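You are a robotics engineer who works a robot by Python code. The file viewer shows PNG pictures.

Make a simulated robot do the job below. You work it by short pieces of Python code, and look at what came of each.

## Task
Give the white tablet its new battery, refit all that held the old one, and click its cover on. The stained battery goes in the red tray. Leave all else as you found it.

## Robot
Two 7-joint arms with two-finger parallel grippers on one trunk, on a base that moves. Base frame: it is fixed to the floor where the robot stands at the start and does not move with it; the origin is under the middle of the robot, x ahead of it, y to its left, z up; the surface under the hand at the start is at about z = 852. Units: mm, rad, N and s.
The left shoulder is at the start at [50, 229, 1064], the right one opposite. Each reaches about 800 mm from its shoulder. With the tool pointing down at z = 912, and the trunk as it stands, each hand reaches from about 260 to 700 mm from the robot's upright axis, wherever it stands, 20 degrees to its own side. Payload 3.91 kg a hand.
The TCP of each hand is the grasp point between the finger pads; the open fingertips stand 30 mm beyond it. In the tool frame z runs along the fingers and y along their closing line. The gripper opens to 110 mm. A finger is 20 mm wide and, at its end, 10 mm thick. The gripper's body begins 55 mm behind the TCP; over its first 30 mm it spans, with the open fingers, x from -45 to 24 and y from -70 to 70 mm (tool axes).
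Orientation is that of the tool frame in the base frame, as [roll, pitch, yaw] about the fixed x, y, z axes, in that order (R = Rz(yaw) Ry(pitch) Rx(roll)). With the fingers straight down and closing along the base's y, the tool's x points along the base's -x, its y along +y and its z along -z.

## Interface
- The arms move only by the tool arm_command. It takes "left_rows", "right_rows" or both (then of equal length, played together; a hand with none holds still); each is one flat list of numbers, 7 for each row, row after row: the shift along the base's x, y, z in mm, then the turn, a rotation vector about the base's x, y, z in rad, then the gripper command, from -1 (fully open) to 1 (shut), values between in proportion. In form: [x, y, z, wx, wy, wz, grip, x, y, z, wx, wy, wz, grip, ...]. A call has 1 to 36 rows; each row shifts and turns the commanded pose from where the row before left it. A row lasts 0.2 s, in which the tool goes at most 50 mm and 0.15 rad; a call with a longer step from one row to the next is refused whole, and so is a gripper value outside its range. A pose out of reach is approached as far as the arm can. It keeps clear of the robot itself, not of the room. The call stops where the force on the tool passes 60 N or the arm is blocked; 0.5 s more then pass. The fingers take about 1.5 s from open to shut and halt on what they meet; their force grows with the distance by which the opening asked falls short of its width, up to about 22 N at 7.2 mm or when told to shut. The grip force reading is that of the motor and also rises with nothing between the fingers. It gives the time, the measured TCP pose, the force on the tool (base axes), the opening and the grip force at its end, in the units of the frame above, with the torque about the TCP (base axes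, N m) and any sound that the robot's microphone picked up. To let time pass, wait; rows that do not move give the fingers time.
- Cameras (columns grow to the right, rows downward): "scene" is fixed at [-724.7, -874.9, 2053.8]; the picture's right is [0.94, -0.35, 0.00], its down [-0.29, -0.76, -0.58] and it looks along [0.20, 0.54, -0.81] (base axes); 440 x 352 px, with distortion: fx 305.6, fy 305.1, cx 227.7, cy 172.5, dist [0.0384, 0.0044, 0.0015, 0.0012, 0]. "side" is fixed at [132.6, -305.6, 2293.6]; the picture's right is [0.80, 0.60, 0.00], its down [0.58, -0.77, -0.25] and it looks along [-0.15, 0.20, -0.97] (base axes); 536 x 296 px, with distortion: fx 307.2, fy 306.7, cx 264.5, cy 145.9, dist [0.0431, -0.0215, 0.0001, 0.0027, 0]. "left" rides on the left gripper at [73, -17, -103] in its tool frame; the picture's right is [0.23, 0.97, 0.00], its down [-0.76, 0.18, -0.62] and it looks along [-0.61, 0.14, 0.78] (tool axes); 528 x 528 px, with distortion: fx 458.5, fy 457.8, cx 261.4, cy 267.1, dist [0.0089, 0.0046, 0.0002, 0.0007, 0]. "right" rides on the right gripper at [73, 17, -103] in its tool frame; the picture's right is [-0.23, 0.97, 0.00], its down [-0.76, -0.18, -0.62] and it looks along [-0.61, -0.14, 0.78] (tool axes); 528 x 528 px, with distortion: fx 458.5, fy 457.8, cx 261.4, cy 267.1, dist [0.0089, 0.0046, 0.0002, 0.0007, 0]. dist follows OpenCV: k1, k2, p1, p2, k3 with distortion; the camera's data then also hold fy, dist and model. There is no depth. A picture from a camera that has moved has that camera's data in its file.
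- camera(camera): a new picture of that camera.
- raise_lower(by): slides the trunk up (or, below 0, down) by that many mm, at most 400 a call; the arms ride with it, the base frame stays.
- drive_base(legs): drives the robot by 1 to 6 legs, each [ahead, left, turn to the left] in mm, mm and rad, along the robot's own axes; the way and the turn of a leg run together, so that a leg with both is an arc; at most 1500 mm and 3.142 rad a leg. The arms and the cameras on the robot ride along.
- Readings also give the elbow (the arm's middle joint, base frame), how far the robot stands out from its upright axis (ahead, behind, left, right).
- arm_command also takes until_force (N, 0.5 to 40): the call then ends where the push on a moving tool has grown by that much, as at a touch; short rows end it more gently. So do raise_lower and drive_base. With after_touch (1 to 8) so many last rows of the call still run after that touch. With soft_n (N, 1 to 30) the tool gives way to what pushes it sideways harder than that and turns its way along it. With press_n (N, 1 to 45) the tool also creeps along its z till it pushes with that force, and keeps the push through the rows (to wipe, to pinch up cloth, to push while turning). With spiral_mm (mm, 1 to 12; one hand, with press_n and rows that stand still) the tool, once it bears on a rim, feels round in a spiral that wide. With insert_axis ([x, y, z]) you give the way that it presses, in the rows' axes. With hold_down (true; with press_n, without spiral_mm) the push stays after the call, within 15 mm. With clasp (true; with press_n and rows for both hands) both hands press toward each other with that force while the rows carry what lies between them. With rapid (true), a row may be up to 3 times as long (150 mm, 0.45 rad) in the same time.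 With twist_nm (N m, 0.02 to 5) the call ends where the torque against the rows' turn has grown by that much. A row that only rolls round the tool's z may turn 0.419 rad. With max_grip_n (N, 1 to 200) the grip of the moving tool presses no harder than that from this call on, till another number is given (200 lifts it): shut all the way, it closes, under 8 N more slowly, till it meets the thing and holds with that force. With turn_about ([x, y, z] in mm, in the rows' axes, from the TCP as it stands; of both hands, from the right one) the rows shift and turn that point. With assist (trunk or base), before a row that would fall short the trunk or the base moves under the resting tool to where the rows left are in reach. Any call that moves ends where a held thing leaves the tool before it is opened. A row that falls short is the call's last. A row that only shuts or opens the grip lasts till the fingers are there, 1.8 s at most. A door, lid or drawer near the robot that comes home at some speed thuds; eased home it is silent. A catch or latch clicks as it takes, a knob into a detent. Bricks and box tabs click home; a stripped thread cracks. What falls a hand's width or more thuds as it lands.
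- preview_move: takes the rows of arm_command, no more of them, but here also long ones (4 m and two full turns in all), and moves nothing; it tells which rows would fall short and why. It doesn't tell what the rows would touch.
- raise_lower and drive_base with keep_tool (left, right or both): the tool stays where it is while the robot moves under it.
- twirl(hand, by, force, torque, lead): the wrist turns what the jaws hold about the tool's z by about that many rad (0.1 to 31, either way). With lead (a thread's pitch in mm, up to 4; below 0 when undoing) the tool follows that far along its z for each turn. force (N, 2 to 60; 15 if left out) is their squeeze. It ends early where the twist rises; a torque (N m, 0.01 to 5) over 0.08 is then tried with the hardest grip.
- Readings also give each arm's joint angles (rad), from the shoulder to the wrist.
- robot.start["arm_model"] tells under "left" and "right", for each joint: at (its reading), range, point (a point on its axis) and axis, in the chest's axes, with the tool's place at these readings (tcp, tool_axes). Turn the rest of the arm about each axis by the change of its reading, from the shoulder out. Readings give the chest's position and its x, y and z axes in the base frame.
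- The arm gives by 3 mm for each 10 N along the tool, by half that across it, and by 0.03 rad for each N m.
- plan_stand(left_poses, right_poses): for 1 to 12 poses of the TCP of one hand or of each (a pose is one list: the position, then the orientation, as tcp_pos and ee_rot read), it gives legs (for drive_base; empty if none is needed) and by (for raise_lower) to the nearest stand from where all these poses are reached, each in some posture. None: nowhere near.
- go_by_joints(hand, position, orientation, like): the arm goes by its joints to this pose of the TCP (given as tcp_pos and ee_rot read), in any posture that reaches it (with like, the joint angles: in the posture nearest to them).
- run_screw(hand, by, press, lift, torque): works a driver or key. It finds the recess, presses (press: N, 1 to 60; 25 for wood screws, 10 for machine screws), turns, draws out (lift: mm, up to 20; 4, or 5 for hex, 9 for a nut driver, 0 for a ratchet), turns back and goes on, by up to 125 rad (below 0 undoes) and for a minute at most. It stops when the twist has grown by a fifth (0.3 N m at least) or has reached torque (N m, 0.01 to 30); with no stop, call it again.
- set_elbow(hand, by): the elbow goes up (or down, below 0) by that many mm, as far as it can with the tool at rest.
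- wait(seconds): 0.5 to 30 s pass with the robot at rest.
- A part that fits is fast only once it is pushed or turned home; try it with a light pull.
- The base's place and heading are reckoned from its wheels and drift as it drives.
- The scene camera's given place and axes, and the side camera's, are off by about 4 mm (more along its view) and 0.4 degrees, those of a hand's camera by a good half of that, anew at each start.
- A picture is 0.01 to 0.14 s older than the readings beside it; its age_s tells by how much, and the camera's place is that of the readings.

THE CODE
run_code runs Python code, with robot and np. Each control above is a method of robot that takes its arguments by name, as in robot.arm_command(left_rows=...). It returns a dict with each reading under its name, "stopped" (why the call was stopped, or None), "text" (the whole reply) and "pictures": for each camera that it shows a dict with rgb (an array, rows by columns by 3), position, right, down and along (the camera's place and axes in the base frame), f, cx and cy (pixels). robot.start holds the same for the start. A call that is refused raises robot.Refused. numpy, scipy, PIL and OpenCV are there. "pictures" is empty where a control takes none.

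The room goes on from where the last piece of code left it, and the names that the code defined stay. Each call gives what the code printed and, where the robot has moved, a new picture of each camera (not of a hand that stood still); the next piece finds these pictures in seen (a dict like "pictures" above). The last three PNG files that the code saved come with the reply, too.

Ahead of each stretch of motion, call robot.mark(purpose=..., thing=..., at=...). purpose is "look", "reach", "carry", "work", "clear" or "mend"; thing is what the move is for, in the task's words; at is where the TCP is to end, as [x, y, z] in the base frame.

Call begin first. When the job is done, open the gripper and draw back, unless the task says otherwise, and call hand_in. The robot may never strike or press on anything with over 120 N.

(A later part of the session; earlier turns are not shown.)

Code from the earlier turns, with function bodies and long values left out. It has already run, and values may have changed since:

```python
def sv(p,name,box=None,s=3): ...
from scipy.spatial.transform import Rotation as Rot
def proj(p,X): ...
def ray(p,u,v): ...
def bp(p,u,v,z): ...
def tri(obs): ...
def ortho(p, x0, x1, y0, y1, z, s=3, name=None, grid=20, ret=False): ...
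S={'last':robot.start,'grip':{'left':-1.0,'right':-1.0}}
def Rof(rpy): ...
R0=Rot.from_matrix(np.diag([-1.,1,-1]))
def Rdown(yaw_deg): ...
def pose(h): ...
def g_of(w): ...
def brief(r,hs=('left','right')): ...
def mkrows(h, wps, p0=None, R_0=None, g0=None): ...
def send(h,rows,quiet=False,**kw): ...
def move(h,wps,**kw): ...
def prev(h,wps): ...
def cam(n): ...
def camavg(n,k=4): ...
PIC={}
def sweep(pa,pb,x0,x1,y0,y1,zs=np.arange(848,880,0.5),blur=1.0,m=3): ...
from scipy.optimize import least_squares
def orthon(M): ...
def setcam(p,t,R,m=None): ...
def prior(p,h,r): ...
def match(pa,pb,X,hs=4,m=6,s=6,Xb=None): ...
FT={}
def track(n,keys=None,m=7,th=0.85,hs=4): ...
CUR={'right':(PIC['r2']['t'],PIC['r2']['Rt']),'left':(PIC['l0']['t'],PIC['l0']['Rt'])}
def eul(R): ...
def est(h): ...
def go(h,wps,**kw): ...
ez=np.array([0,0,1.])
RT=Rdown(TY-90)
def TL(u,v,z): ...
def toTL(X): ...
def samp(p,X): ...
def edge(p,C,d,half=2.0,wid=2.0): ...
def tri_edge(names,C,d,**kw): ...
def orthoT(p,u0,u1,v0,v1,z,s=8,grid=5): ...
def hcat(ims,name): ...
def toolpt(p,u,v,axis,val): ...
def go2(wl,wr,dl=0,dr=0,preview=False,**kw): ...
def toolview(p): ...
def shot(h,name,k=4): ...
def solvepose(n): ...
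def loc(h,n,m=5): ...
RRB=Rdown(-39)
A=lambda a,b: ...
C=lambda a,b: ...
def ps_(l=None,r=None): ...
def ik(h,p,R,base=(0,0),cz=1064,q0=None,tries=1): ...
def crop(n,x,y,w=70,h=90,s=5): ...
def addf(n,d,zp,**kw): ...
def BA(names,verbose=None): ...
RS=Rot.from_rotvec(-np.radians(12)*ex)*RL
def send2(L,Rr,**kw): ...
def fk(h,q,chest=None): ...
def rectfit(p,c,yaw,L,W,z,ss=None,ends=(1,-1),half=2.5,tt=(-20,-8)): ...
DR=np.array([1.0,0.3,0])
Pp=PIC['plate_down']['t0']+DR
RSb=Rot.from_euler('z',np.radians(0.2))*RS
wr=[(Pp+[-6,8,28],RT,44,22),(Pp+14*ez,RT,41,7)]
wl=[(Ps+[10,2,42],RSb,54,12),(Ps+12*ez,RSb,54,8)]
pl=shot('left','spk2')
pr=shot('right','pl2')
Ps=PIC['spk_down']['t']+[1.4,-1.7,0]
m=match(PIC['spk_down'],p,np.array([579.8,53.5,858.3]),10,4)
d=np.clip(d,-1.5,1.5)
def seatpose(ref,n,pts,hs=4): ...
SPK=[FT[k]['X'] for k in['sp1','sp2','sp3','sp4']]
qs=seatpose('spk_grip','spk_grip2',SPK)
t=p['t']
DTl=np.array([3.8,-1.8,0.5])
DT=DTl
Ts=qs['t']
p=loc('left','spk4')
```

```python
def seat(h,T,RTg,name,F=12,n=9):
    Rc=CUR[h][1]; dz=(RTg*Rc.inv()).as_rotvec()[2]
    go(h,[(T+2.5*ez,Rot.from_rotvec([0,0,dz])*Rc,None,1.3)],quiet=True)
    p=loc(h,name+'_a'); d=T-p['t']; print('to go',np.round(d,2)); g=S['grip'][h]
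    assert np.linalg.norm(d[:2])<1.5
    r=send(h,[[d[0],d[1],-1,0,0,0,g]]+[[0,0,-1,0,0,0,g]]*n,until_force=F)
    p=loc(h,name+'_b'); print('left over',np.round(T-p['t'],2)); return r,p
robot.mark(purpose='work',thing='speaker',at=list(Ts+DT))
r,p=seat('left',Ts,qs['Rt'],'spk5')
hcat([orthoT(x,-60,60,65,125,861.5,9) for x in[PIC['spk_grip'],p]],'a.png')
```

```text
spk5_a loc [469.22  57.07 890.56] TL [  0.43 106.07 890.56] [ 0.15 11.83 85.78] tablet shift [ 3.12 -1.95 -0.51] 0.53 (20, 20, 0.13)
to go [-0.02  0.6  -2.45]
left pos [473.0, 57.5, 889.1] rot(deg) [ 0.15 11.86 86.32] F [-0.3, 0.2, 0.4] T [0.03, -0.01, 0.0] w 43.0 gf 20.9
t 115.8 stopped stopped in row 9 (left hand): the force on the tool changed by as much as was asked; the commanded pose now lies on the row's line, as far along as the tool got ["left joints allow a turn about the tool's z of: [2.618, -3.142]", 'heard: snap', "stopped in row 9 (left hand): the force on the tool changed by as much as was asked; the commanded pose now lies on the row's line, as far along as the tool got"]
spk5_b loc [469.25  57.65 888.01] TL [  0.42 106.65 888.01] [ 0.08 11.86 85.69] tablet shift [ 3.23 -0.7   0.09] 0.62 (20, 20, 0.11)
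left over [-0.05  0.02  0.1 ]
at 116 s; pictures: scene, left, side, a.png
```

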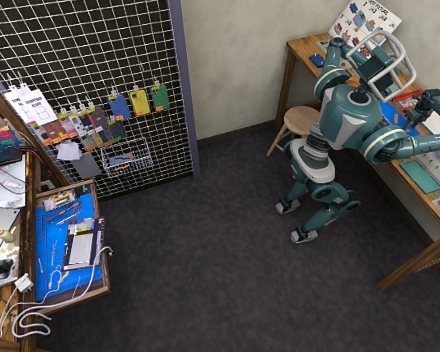

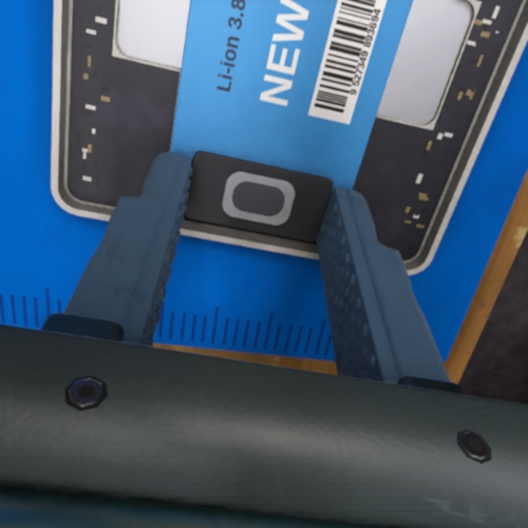

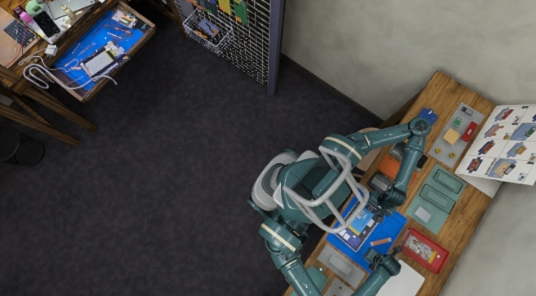

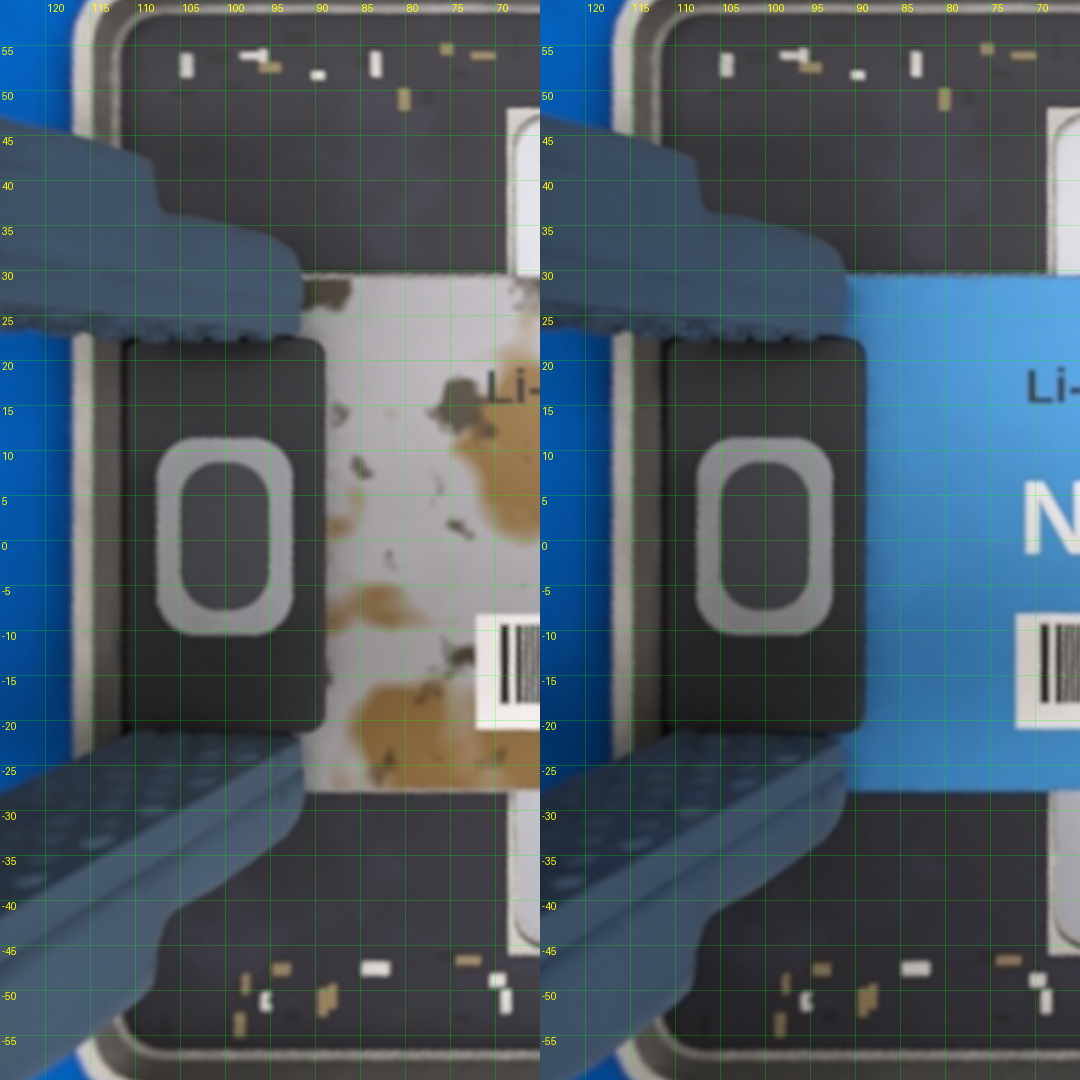

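```python
def tug(h,thing,d=0.8):
    g=S['grip'][h]; robot.mark(purpose='work',thing=thing+', light pull',at=list(est(h)[0]+d*ez))
    r=send(h,[[0,0,d/2,0,0,0,g]]*2+[[0,0,0,0,0,0,g]]*3); print(r[h+'_mean force']); return 'pop' not in r['text']
ok=tug('left','speaker'); p=loc('left','spk6')
if ok:
    CUR['left']=est('left'); t=CUR['left'][0]
    robot.mark(purpose='clear',thing='speaker',at=[660,150,945])
    go('left',[(t-0.6*ez,None,None,5),(None,None,53,5),(None,None,53,5),(t-0.2*ez,None,53,5),(t+10*ez,None,53,5),(t+[6,4,28],None,56,10)])
    p=loc('left','spk7'); orthoT(p,-70,70,45,125,861.5,7).save('a.png'); CUR['left']=est('left')
    pr=shot('right','pl2'); CUR['right']=(pr['t'],pr['Rt'])
    go2([([660,150,945],Rdown(88.5),80,25)],[(pr['t']-9*ez,RT,None,2)])
    robot.mark(purpose='reach',thing='plate for the battery plug',at=list(pr['t']-14*ez))
    go('right',[(CUR['right'][0]-9*ez,None,None,1)],until_force=2.5)
    p=shot('right','pl3'); print(p['t'],eul(p['Rt']))
    hcat([ortho(toolview(PIC['plate_grip']),-30,30,-40,40,-27.4,8,None,5),ortho(toolview(p),-30,30,-40,40,-27.4,8,None,5)],'b.png')
```

```text
left pos [473.4, 57.5, 889.1] rot(deg) [ 0.15 11.86 86.26] F [0.3, 0.8, -0.6] T [0.03, 0.01, 0.0] w 43.0 gf 20.4
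t 116.9 stopped None ["left joints allow a turn about the tool's z of: [2.618, -3.142]"]
[0.18, 0.36, -0.12]
spk6 loc [469.25  57.65 888.01] TL [  0.42 106.65 888.01] [ 0.11 11.86 85.79] tablet shift [ 3.59 -0.68 -0.04] 0.5 (20, 20, 0.12)
left pos [478.6, 61.2, 916.2] rot(deg) [ 0.21 11.86 86.32] F [-0.3, 0.2, -0.1] T [0.02, 0.01, -0.01] w 55.9 gf 0.1
t 119.5 stopped None ["left joints allow a turn about the tool's z of: [2.618, -3.316]"]
spk7 loc [474.61  61.23 914.61] TL [  5.51 110.6  914.61] [ 0.13 11.9  85.77] tablet shift [ 3.76 -1.13  0.88] 0.53 (19, 19, 0.11)
left pos [660.7, 150.9, 943.7] rot(deg) [ 0.15  0.11 88.44] F [-0.4, 0.6, -0.3] T [-0.01, -0.03, 0.04] w 80.0 gf 0.1
right pos [582.4, -135.3, 889.1] rot(deg) [ -0.21   0.17 -94.  ] F [-0.3, 0.1, -1.2] T [-0.01, -0.01, 0.0] w 41.2 gf 0.2
t 121.6 stopped None ["left joints allow a turn about the tool's z of: [2.094, -3.84]", "right joints allow a turn about the tool's z of: [3.665, -2.793]"]
right pos [582.1, -136.0, 882.7] rot(deg) [ -0.21   0.17 -94.  ] F [0.0, -0.3, -0.2] T [0.0, -0.01, 0.02] w 41.2 gf 0.1
t 124.0 stopped stopped in row 9 (right hand): the force on the tool changed by as much as was asked; the commanded pose now lies on the row's line, as far along as the tool got ["right joints allow a turn about the tool's z of: [3.491, -2.793]", "stopped in row 9 (right hand): the force on the tool changed by as much as was asked; the commanded pose now lies on the row's line, as far along as the tool got"]
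[ 581.40910013 -136.24226398  882.14975169] [ -0.06   0.1  -93.99]
at 124 s; pictures: scene, right, left, side, a.png, b.png
```

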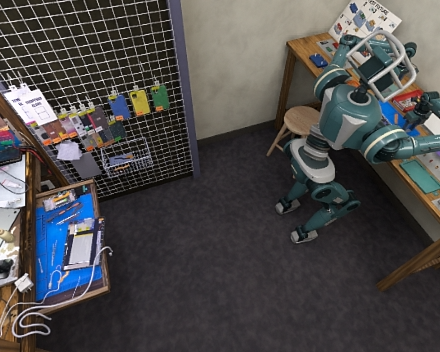

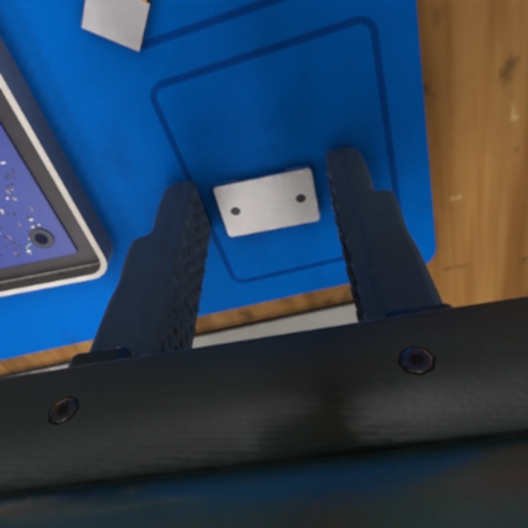

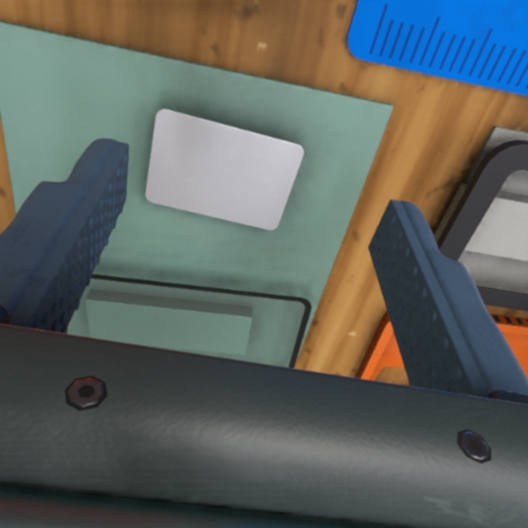

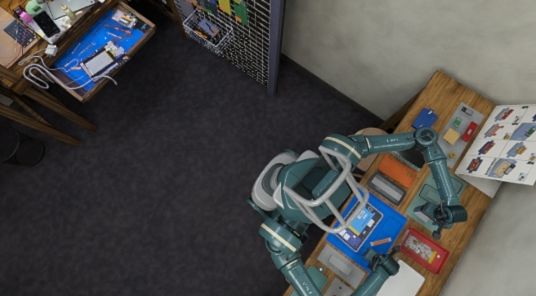

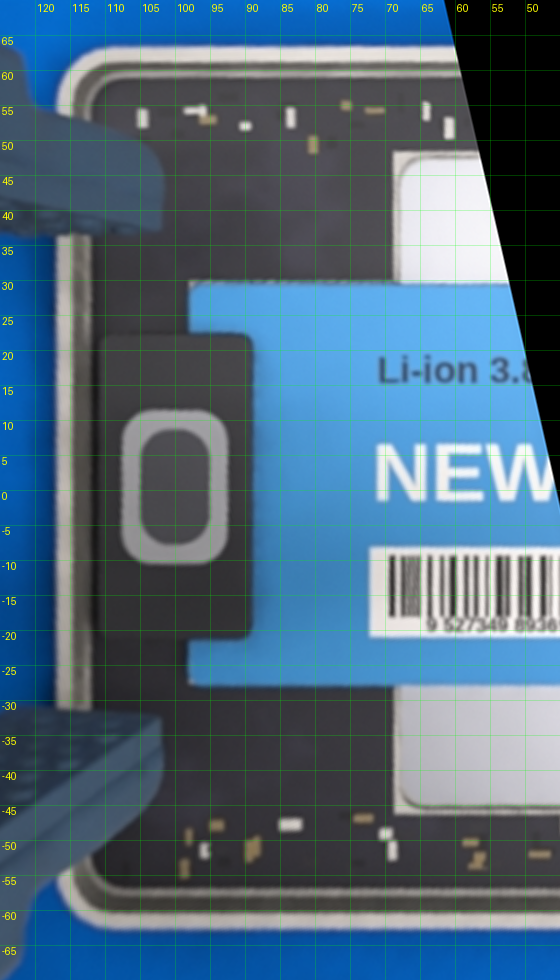

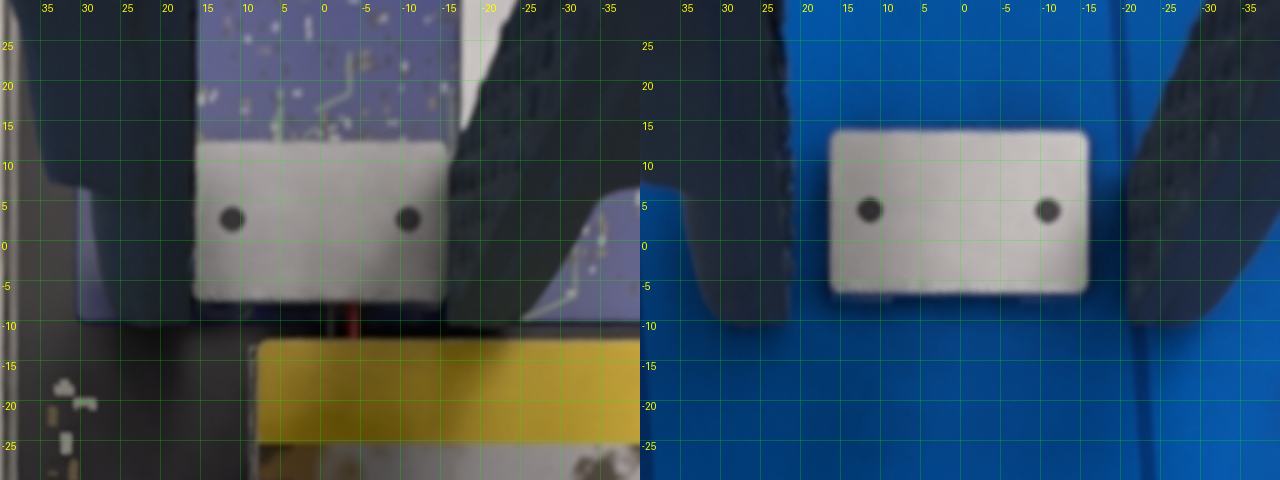

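```python
def reloc(n,keys,dt):
    global DT
    old=DT; DT=np.array(dt,float); offs={k:FT[k].get('off') for k in FT}
    for k in keys: FT[k]['off']=False
    PIC[n]=setcam(PIC[n],PIC[n]['t'],PIC[n]['Rt']); track(n,m=2); a=solvepose(n)
    for k in FT: FT[k]['off']=offs[k]
    DT=old; print(n,toTL(PIC[n]['t']),eul(PIC[n]['Rt']),a)
reloc('plate_grip',list(FT),[0,0,0]); reloc('rib2',[k for k in FT if not k.startswith(('hole','pl'))],[1,-.5,0])
PLP=[FT[k]['X'] for k in['hole1','hole2']]
q=seatpose('plate_grip','pl3',PLP,3)
dz=float(np.clip(PIC['plate_grip']['t'][2]-q['t'][2],0.5,1.6))+0.5; dx=PIC['plate_grip']['t'][0]-q['t'][0]; print(dz,dx)
robot.mark(purpose='reach',thing='plate for the battery plug',at=list(p['t']+dz*ez))
send('right',[[dx,0,dz,0,0,0,g_of(37)],[0,0,0,0,0,0,g_of(32)],[0,0,0,0,0,0,g_of(27)],[0,0,0,0,0,0,g_of(20)],[0,0,0,0,0,0,g_of(20)]])
p=shot('right','pl_grip2'); qp=seatpose('plate_grip','pl_grip2',PLP,3)
hcat([orthoT(x,-10,55,-70,-20,861.5,10) for x in[PIC['plate_grip'],qp]],'a.png')
```

```text
plate_grip [ 21.34 -43.45 888.84] [  0.12   0.07 -93.98] (17, 18, 0.16)
rib2 [ -0.    -0.63 887.36] [  0.17   0.03 -93.94] (27, 27, 0.26)
2 delta [-0.2   0.91 -0.46] 0.02 [-0.1  0.   0.1 -0.  -0.5]
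1.0 0.20453881737205393
right pos [582.0, -134.2, 882.5] rot(deg) [ -0.21   0.17 -94.  ] F [0.1, -0.2, 0.5] T [0.02, 0.04, -0.01] w 31.0 gf 20.9
t 125.0 stopped None ["right joints allow a turn about the tool's z of: [3.491, -2.793]"]
2 delta [ 0.    0.43 -0.26] -0.03 [-0.1  0.   0.1 -0.  -0.3]
at 125 s; pictures: scene, right, side, a.png
```

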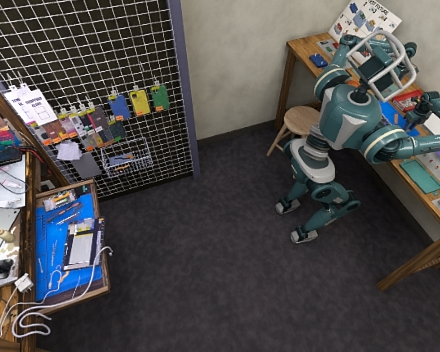

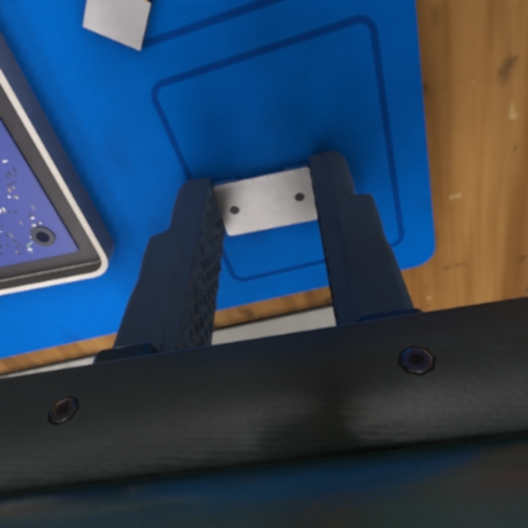

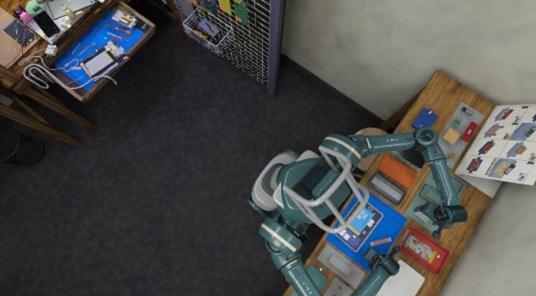

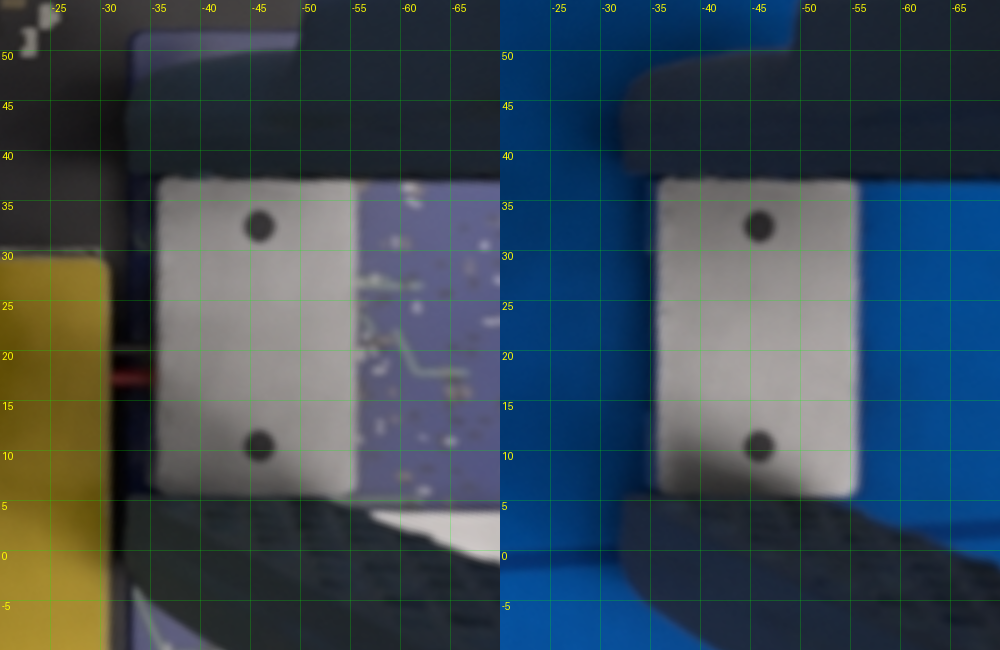

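```python
DTr=np.array([4.4,-0.3,-0.3]); DT=DTr
CUR['right']=(p['t'],p['Rt']); t=p['t']; Tp=qp['t']
robot.mark(purpose='carry',thing='plate for the battery plug',at=list(Tp+DT))
go('right',[(t+[-3,1,21],None,None,7),(Tp+DT+[6,-2,16],Rdown(-93.7),None,20),(Tp+DT+5.5*ez,None,None,5)])
p=loc('right','pl4'); print('to go',np.round(Tp-p['t'],2))
qp=seatpose('plate_grip','pl4',PLP,3); Tp=qp['t']
robot.mark(purpose='work',thing='plate for the battery plug',at=list(Tp+DT))
r,p=seat('right',Tp,qp['Rt'],'pl5',F=11)
hcat([orthoT(x,-30,65,-85,-10,861.5,9) for x in[PIC['plate_grip'],p]],'a.png')
```

```text
right pos [484.0, -93.1, 894.0] rot(deg) [ -0.21   0.11 -94.  ] F [-0.7, -0.6, 0.3] T [0.01, -0.01, 0.01] w 31.0 gf 21.2
t 127.9 stopped None ["right joints allow a turn about the tool's z of: [3.665, -3.142]"]
pl4 loc [478.89 -93.28 893.7 ] TL [ 20.7  -43.22 893.7 ] [ -0.13   0.07 -94.38] tablet shift [ 4.2  -0.27 -0.22] 0.41 (10, 10, 0.22)
to go [ 0.63  0.15 -5.12]
2 delta [ 0.03  0.46 -0.2 ] -0.13 [-0.1  0.   0.1 -0.  -0.2]
pl5_a loc [479.19 -93.19 890.98] TL [ 20.99 -43.12 890.98] [ -0.16   0.03 -93.86] tablet shift [ 4.91 -1.14 -1.26] 0.39 (10, 10, 0.17)
to go [ 0.36  0.11 -2.34]
right pos [485.4, -93.4, 887.7] rot(deg) [ -0.09  -0.06 -93.43] F [-0.4, 0.0, 2.2] T [-0.02, -0.05, -0.01] w 31.0 gf 20.6
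t 130.9 stopped stopped in row 8 (right hand): the force on the tool changed by as much as was asked; the commanded pose now lies on the row's line, as far along as the tool got ["right joints allow a turn about the tool's z of: [3.665, -3.142]", "stopped in row 8 (right hand): the force on the tool changed by as much as was asked; the commanded pose now lies on the row's line, as far along as the tool got"]
pl5_b loc [479.69 -92.54 889.  ] TL [ 21.44 -42.43 889.  ] [ -0.13  -0.14 -93.89] tablet shift [ 4.8  -0.84 -0.74] 0.37 (9, 9, 0.22)
left over [-0.14 -0.55 -0.36]
at 131 s; pictures: scene, right, side, a.png
```

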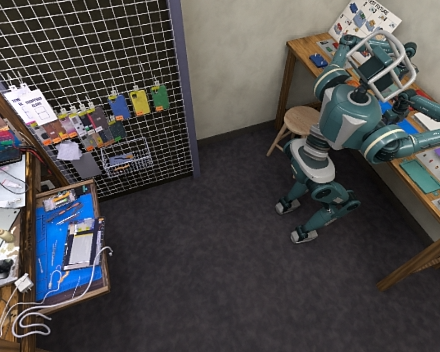

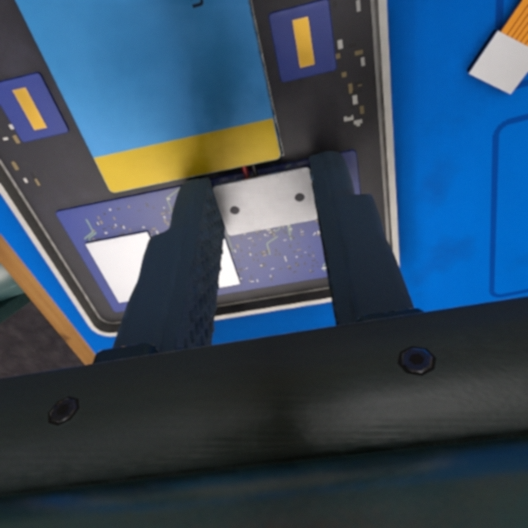

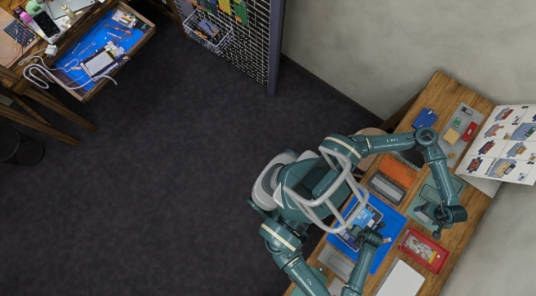

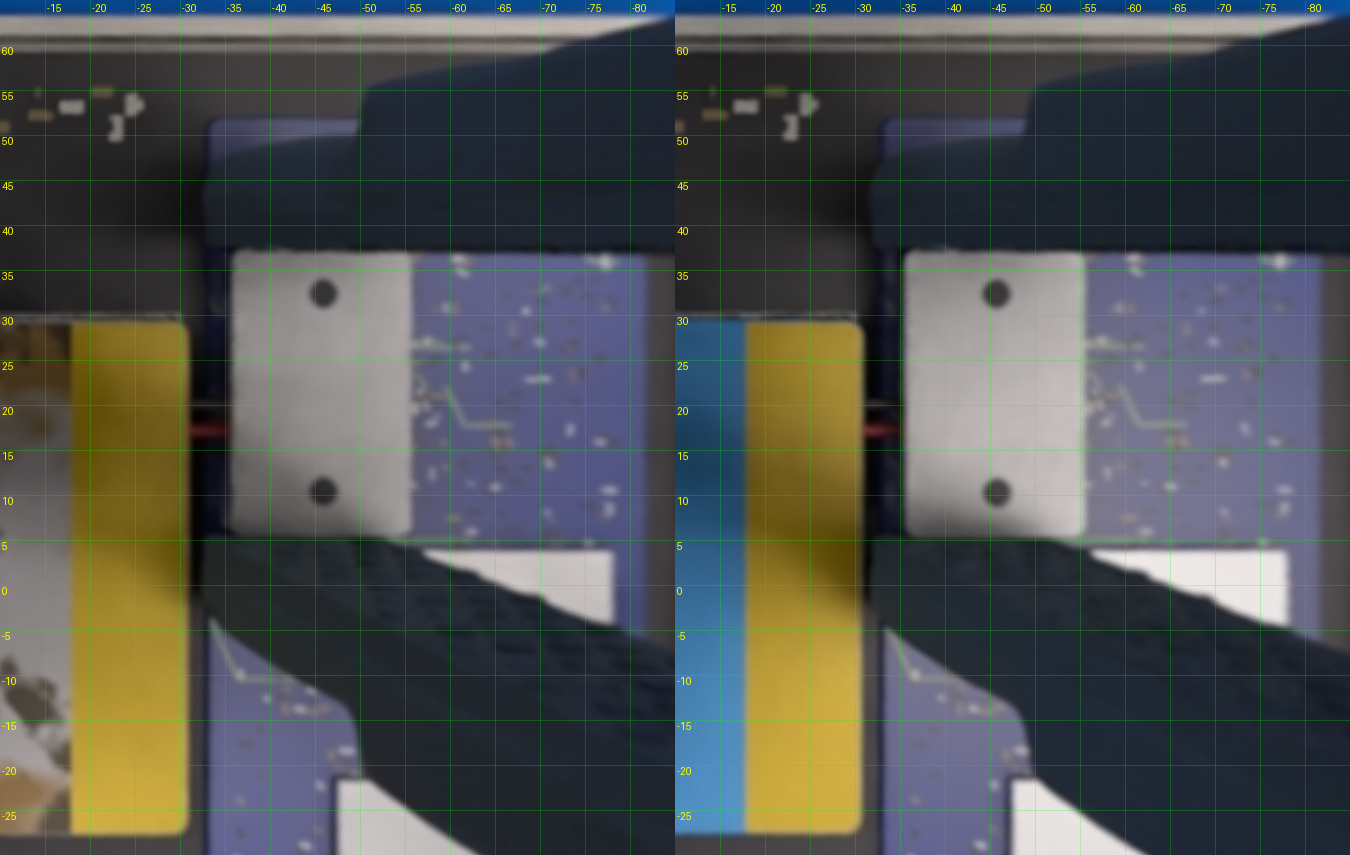

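```python
g=S['grip']['right']; Pc=(PLP[0]+PLP[1])/2*[1,1,0]
robot.mark(purpose='work',thing='plate for the battery plug',at=list(Pc+DT+891*ez))
send('right',[[-0.1,-0.4,0.6,0,0,0,g],[0,0,0,0,0,0,g_of(37)],[0,0,0,0,0,0,g_of(37)],[0,0,0.5,0,0,0,g_of(37)]]+[[0,-0.8,2.5,0,0,0,g_of(37)]]*3)
p=loc('right','pl6')
off=[match(PIC['plate_grip'],p,X,3,4) for X in PLP]; off=[np.round(m[2]-X,2) for m,X in zip(off,PLP)]; print('plate off',off)
hcat([orthoT(x,-30,65,-85,-10,861.5,9) for x in[PIC['plate_grip'],p]],'a.png')
if np.abs(off).max()<1.0:
    go('right',[(Pc+896*ez,None,0,5),(None,None,0,5)])
    p=loc('right','pl7')
    r=go('right',[(Pc+884*ez,None,None,1)],until_force=11)
    p=loc('right','pl8'); sv(p,'b.png',(100,60,420,330),3)
```

```text
right pos [486.7, -94.9, 897.6] rot(deg) [ -0.09  -0.06 -93.43] F [-0.4, -0.7, 0.4] T [0.02, 0.01, 0.0] w 37.1 gf 0.0
t 132.9 stopped None ["right joints allow a turn about the tool's z of: [3.665, -3.142]", 'heard: snap']
pl6 loc [480.01 -94.71 897.93] TL [ 21.91 -44.58 897.93] [ -0.09  -0.08 -93.93] tablet shift [ 5.28 -0.71 -0.34] 0.46 (9, 10, 0.15)
plate off [array([0.03, 0.03, 0.  ]), array([ 0.15, -0.08,  0.  ])]
right pos [485.1, -97.7, 895.4] rot(deg) [ -0.09  -0.06 -93.43] F [0.1, 0.1, -1.3] T [-0.01, -0.04, -0.01] w 0.0 gf 17.0
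t 133.6 stopped None ["right joints allow a turn about the tool's z of: [3.665, -3.142]"]
pl7 loc [479.71 -95.75 895.92] TL [ 21.69 -45.63 895.92] [ -0.07  -0.08 -93.93] tablet shift [ 4.93 -1.23 -0.74] 0.45 (12, 13, 0.2)
right pos [485.6, -96.8, 890.2] rot(deg) [  0.09  -0.17 -93.54] F [0.3, 0.0, 0.7] T [0.04, -0.01, -0.01] w 0.0 gf 16.7
t 136.5 stopped stopped in row 12 (right hand): the force on the tool changed by as much as was asked; the commanded pose now lies on the row's line, as far along as the tool got ["right joints allow a turn about the tool's z of: [3.665, -3.142]", "stopped in row 12 (right hand): the force on the tool changed by as much as was asked; the commanded pose now lies on the row's line, as far along as the tool got"]
pl8 loc [479.27 -95.89 890.8 ] TL [ 21.26 -45.8  890.8 ] [  0.05  -0.05 -93.94] tablet shift [ 5.13 -0.83 -0.88] 0.38 (12, 13, 0.24)
at 136 s; pictures: scene, right, side, a.png, b.png
```

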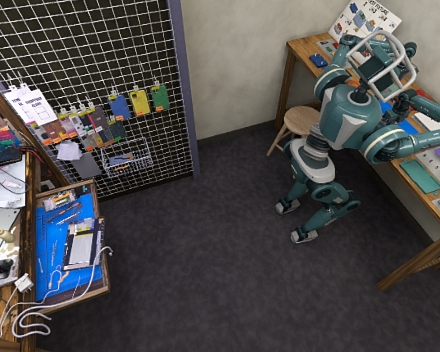

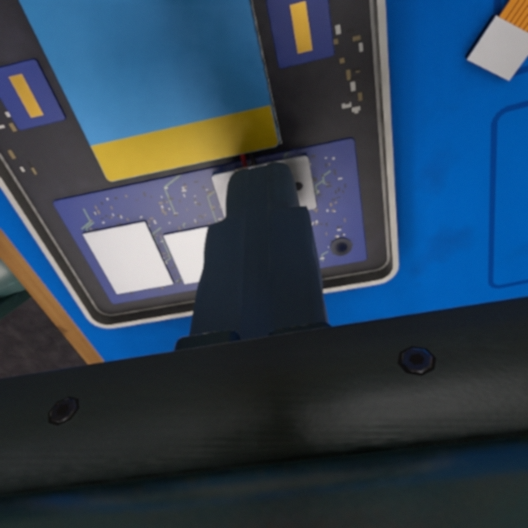

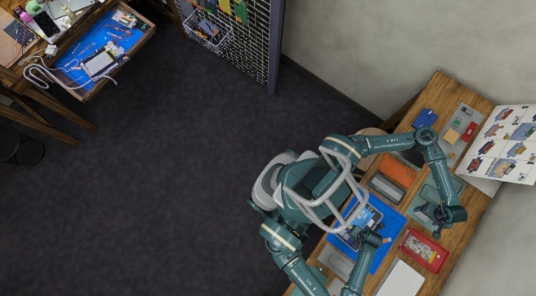

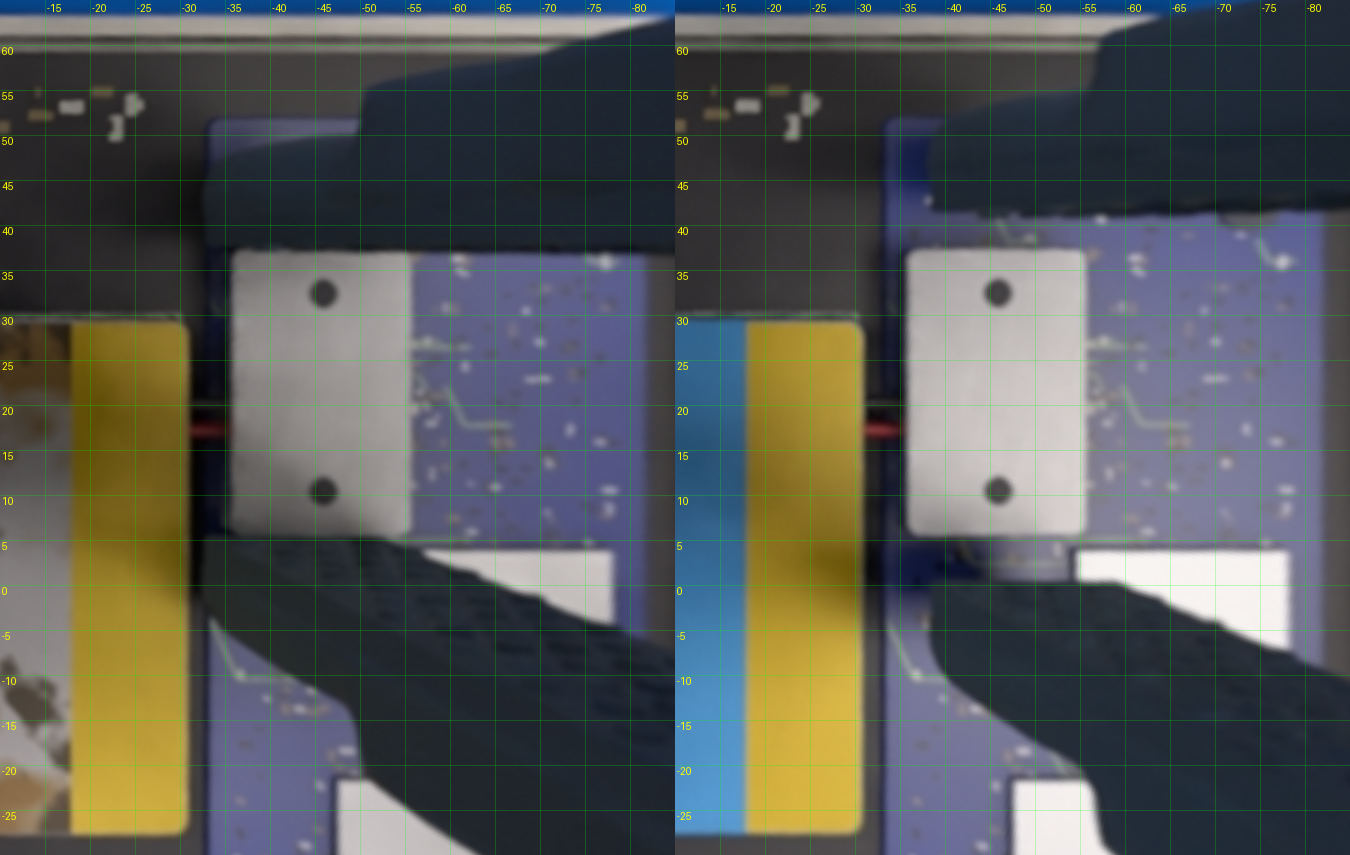

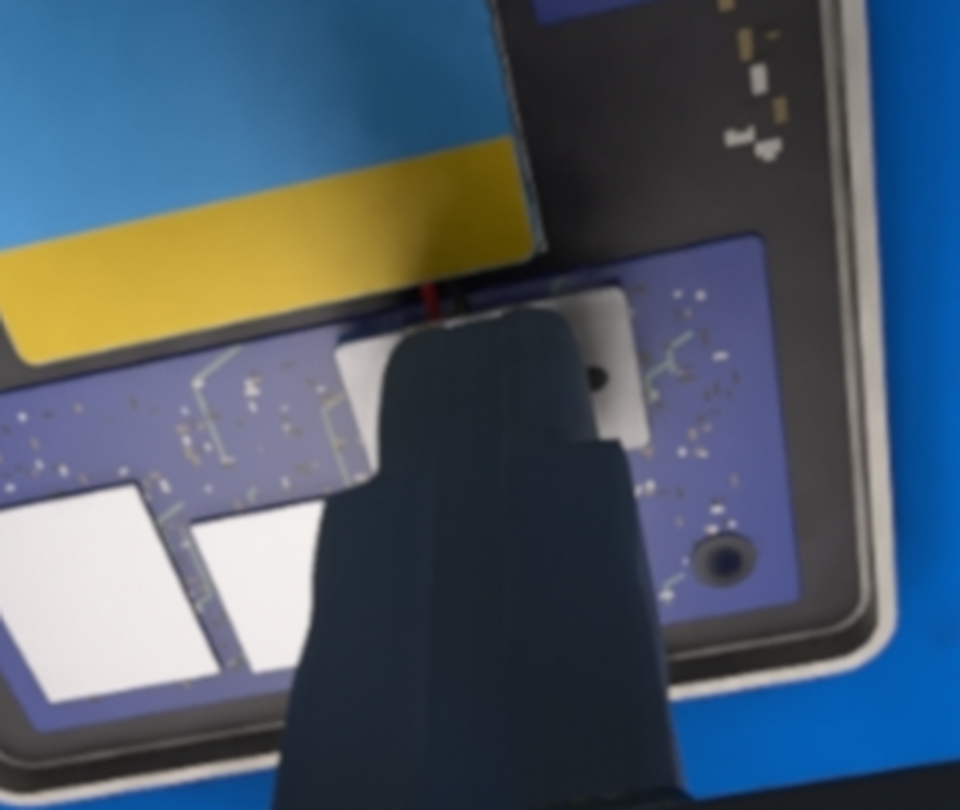

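```python
DTr=np.array([4.9,-0.8,-0.7]); DT=DTr
CUR['right']=(p['t']+DT,p['R0']); t=CUR['right'][0]
Pr=PIC['rib_down']['t0']+[1.4,-0.5,-0.5]
robot.mark(purpose='reach',thing='ribbon',at=list(Pr))
go('right',[(t+5*ez,None,0,5),(t+[8,4,16],None,20,10),(Pr+[-5,-2,24],RRB,103,15),(Pr+10*ez,RRB,103,7)])
p=shot('right','rb2'); print(p['t'],eul(p['Rt'])); CUR['right']=(p['t'],p['Rt'])
RP=[FT[k]['X'] for k in['pn3','pn4','pf3','pf4']]; print([toTL(x) for x in RP])
q=toolview(p); zz=-26.4-10
hcat([ortho(toolview(PIC['rib2']),-20,20,-60,60,-26.4,6,None,5),ortho(q,-20,20,-60,60,zz,6,None,5)],'a.png')
print(rectfit(toolview(PIC['rib2']),(0,0),np.pi/2,94.4,13.2,-26.4,ss=[-30,-15,0,15,30],tt=(-3,3),half=2.0))
print(rectfit(q,(0,0),np.pi/2,94.4,13.2,zz,ss=[-30,-15,0,15,30],tt=(-3,3),half=3.0))
```

```text
right pos [585.7, -42.1, 891.7] rot(deg) [ -0.15  -0.17 -39.05] F [0.0, -0.2, -0.5] T [0.0, 0.0, -0.01] w 103.1 gf 0.1
t 139.5 stopped None ["right joints allow a turn about the tool's z of: [4.538, -1.92]"]
[585.14970017 -42.23010778 891.67373284] [ -0.06  -0.19 -39.05]
[array([-34.95,   7.19, 861.02]), array([-34.87,  -7.35, 860.93]), array([ 35.08,   6.98, 861.01]), array([ 35.46,  -7.76, 860.78])]
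widths [13.55 13.1  13.   13.05 13.35] mid [-0.07 -0.2  -0.2  -0.22 -0.22] ends {1: array([47.6 , 47.65]), -1: array([-47.15, -47.15])}
(array([  0.185 ,   0.2375, -26.4   ]), np.float64(1.56862966012823))
widths [13.65 13.55 13.6  13.6  13.6 ] mid [-1.58 -1.73 -1.8  -1.9  -2.  ] ends {1: array([47.5, 47.5]), -1: array([-47.2 , -47.15])}
(array([  1.8   ,   0.1625, -36.4   ]), np.float64(1.5639629934615633))
at 139 s; pictures: scene, right, side, a.png
```

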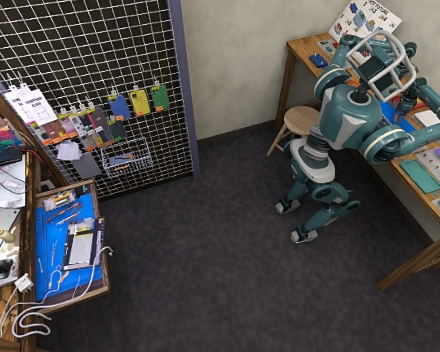

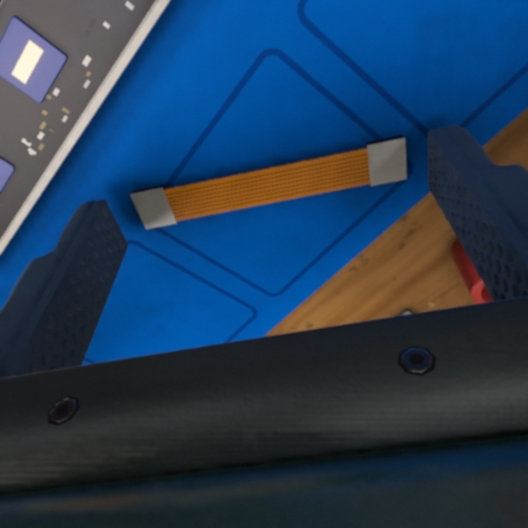

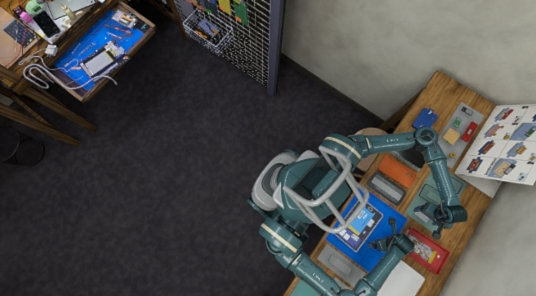

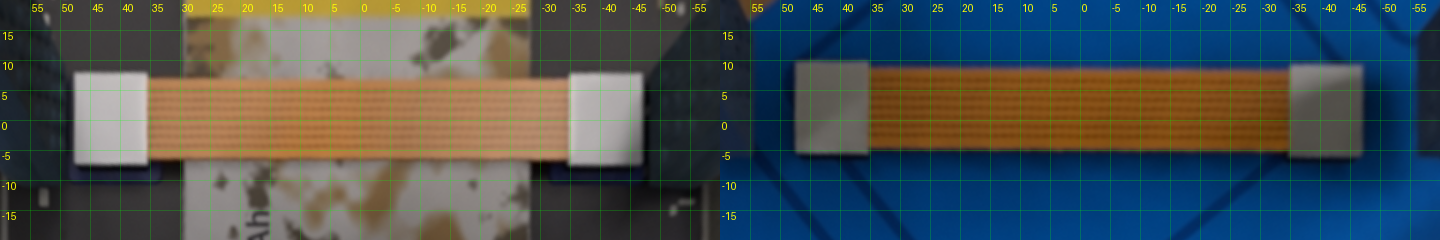

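```python
t=CUR['right'][0]; Rv=CUR['right'][1]*R0.inv()
T=t+Rv.apply([1.6,0.2,-9.1])
robot.mark(purpose='reach',thing='ribbon',at=list(T))
go('right',[(T,Rot.from_euler('z',np.radians(-0.3))*CUR['right'][1],100,2.3)])
p=shot('right','rb3')
def ribin(p):
    q=toolview(p); z=-27.
    for i in range(2):
        e=[np.mean([edge(q,np.array([x,s*35.1,z]),[0,1,0],2.0)[1] for x in(-3,0,3)]) for s in(1,-1)]
        D=q['position'][2]-z; z=q['position'][2]-D*RL0/(e[0]-e[1])
    print('top z',round(z,2),'mid y',round(np.mean(e),2)); return z,np.mean(e)
q=toolview(PIC['rib2']); RL0=np.subtract(*[np.mean([edge(q,np.array([x,s*35.1,-26.4]),[0,1,0],2.0)[1] for x in(-3,0,3)]) for s in(1,-1)]); print(RL0)
z,my=ribin(p); d=Rv.apply([0,my,float(np.clip(27.3+z,-1,1))]); print(d)
send('right',[list(d)+[0,0,0,g_of(97)],[0,0,0,0,0,0,g_of(93)],[0,0,0,0,0,0,g_of(89)],[0,0,0,0,0,0,g_of(85)],[0,0,0,0,0,0,g_of(85)]])
p=shot('right','rb_grip2'); ribin(p); qr=seatpose('rib2','rb_grip2',RP,3)
hcat([orthoT(x,-65,65,-25,25,861,8) for x in[PIC['rib2'],qr]],'a.png')
```

```text
right pos [588.3, -43.3, 882.2] rot(deg) [ -0.15  -0.17 -39.05] F [-0.7, 0.2, -0.2] T [0.03, 0.0, -0.02] w 99.8 gf 0.1
t 140.8 stopped None ["right joints allow a turn about the tool's z of: [4.538, -1.92]"]
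70.33333333333334
top z -28.52 mid y -0.53
[-0.33410507 -0.41717015 -0.99939347]
right pos [587.5, -43.1, 882.4] rot(deg) [ -0.03  -0.17 -39.05] F [0.3, 0.8, -0.4] T [-0.04, 0.0, -0.01] w 93.0 gf 21.4
t 142.3 stopped None ["right joints allow a turn about the tool's z of: [4.538, -1.92]"]
top z -27.09 mid y -0.06
2 delta [-0.03 -0.74  0.32] 0.54 [-0.  -0.1  0.   0.2  0.3]
at 142 s; pictures: scene, right, side, a.png
```

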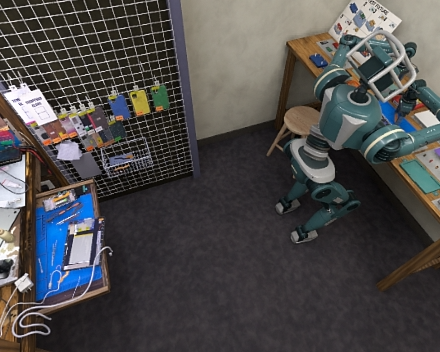

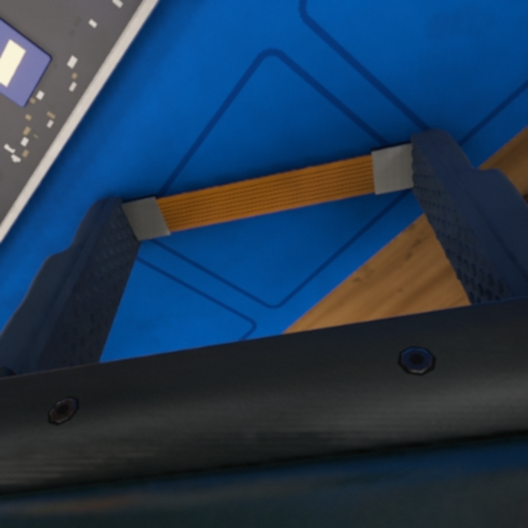

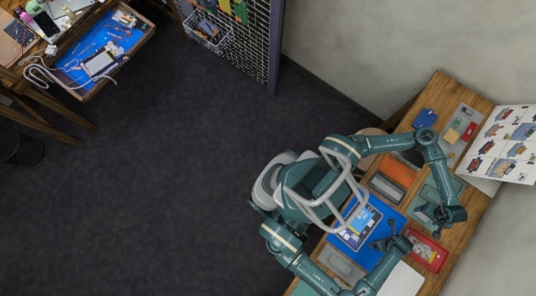

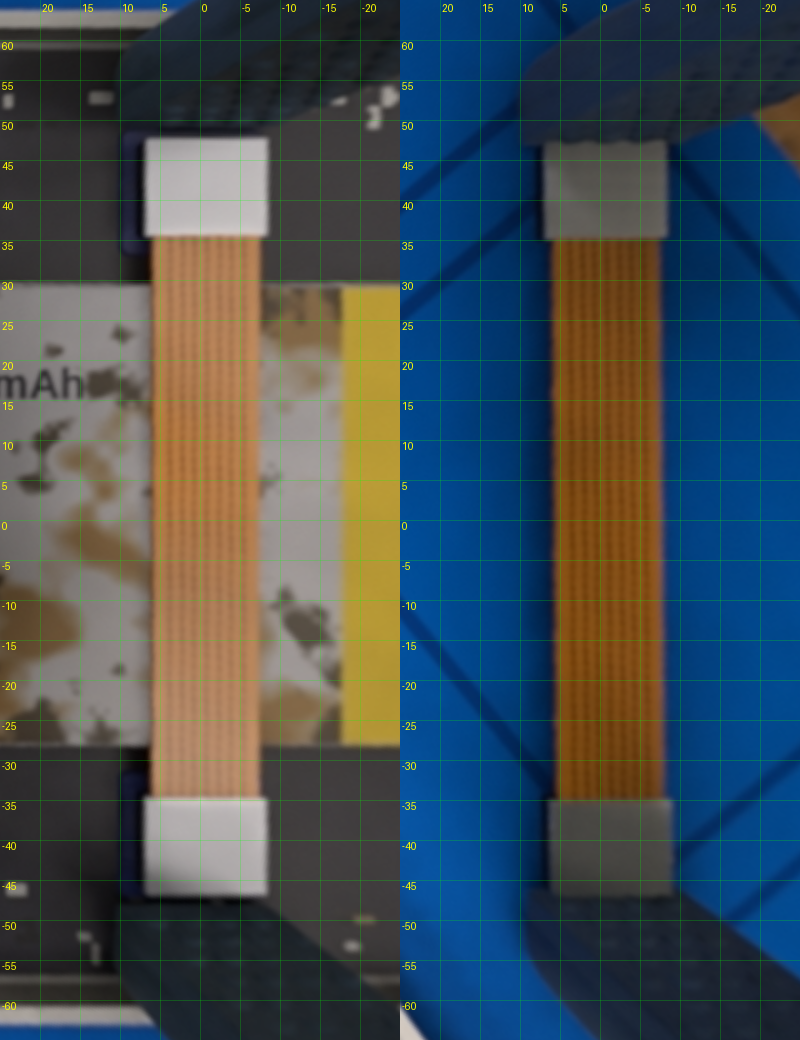

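```python
CUR['right']=(p['t'],p['Rt']); t=p['t']; Tr=TL(0.3,-1.0,888.05)
robot.mark(purpose='carry',thing='ribbon',at=list(Tr+DT))
go('right',[(t+5*ez,None,None,5),(t+[-3,0,21],None,None,8),(Tr+DT+[6,0,17],Rdown(-93.7),None,17),(Tr+DT+6.5*ez,None,None,5)])
p=loc('right','rb4'); z,my=ribin(p)
print(rectfit(toolview(p),(0,0),np.pi/2,94.4,13.2,-27.1,ss=[-30,-15,0,15,30],tt=(-3,3),half=2.0))
qr=seatpose('rib2','rb4',RP,3); print(toTL(qr['t']),eul(qr['Rt']))
hcat([orthoT(x,-65,65,-25,25,861,8) for x in[PIC['rib2'],qr]],'a.png')
```

```text
right pos [467.3, -50.2, 895.0] rot(deg) [ -0.03   0.17 -93.77] F [-0.2, 0.6, -0.4] T [-0.02, -0.01, -0.03] w 93.0 gf 21.2
t 145.4 stopped None ["right joints allow a turn about the tool's z of: [3.316, -3.316]"]
rb4 loc [462.26 -49.7  895.67] TL [  1.03  -0.93 895.67] [  0.02   0.24 -94.18] tablet shift [ 4.78 -1.13 -1.05] 0.41 (14, 14, 0.27)
top z -26.84 mid y -0.08
widths [13.55 13.45 13.45 13.4  13.5 ] mid [0.18 0.13 0.13 0.1  0.05] ends {1: array([47.15, 47.2 ]), -1: array([-47.45, -47.45])}
(array([ -0.115 ,  -0.1375, -27.1   ]), np.float64(1.5689629934615632))
4 delta [ 0.31 -0.48  0.4 ] -0.01 [-0.5  0.6  0.5 -0.4  1.3 -0.2 -1.4 -0.   0.4]
[  0.34  -1.08 887.76] [  0.17   0.03 -93.95]
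at 145 s; pictures: scene, right, side, a.png
```

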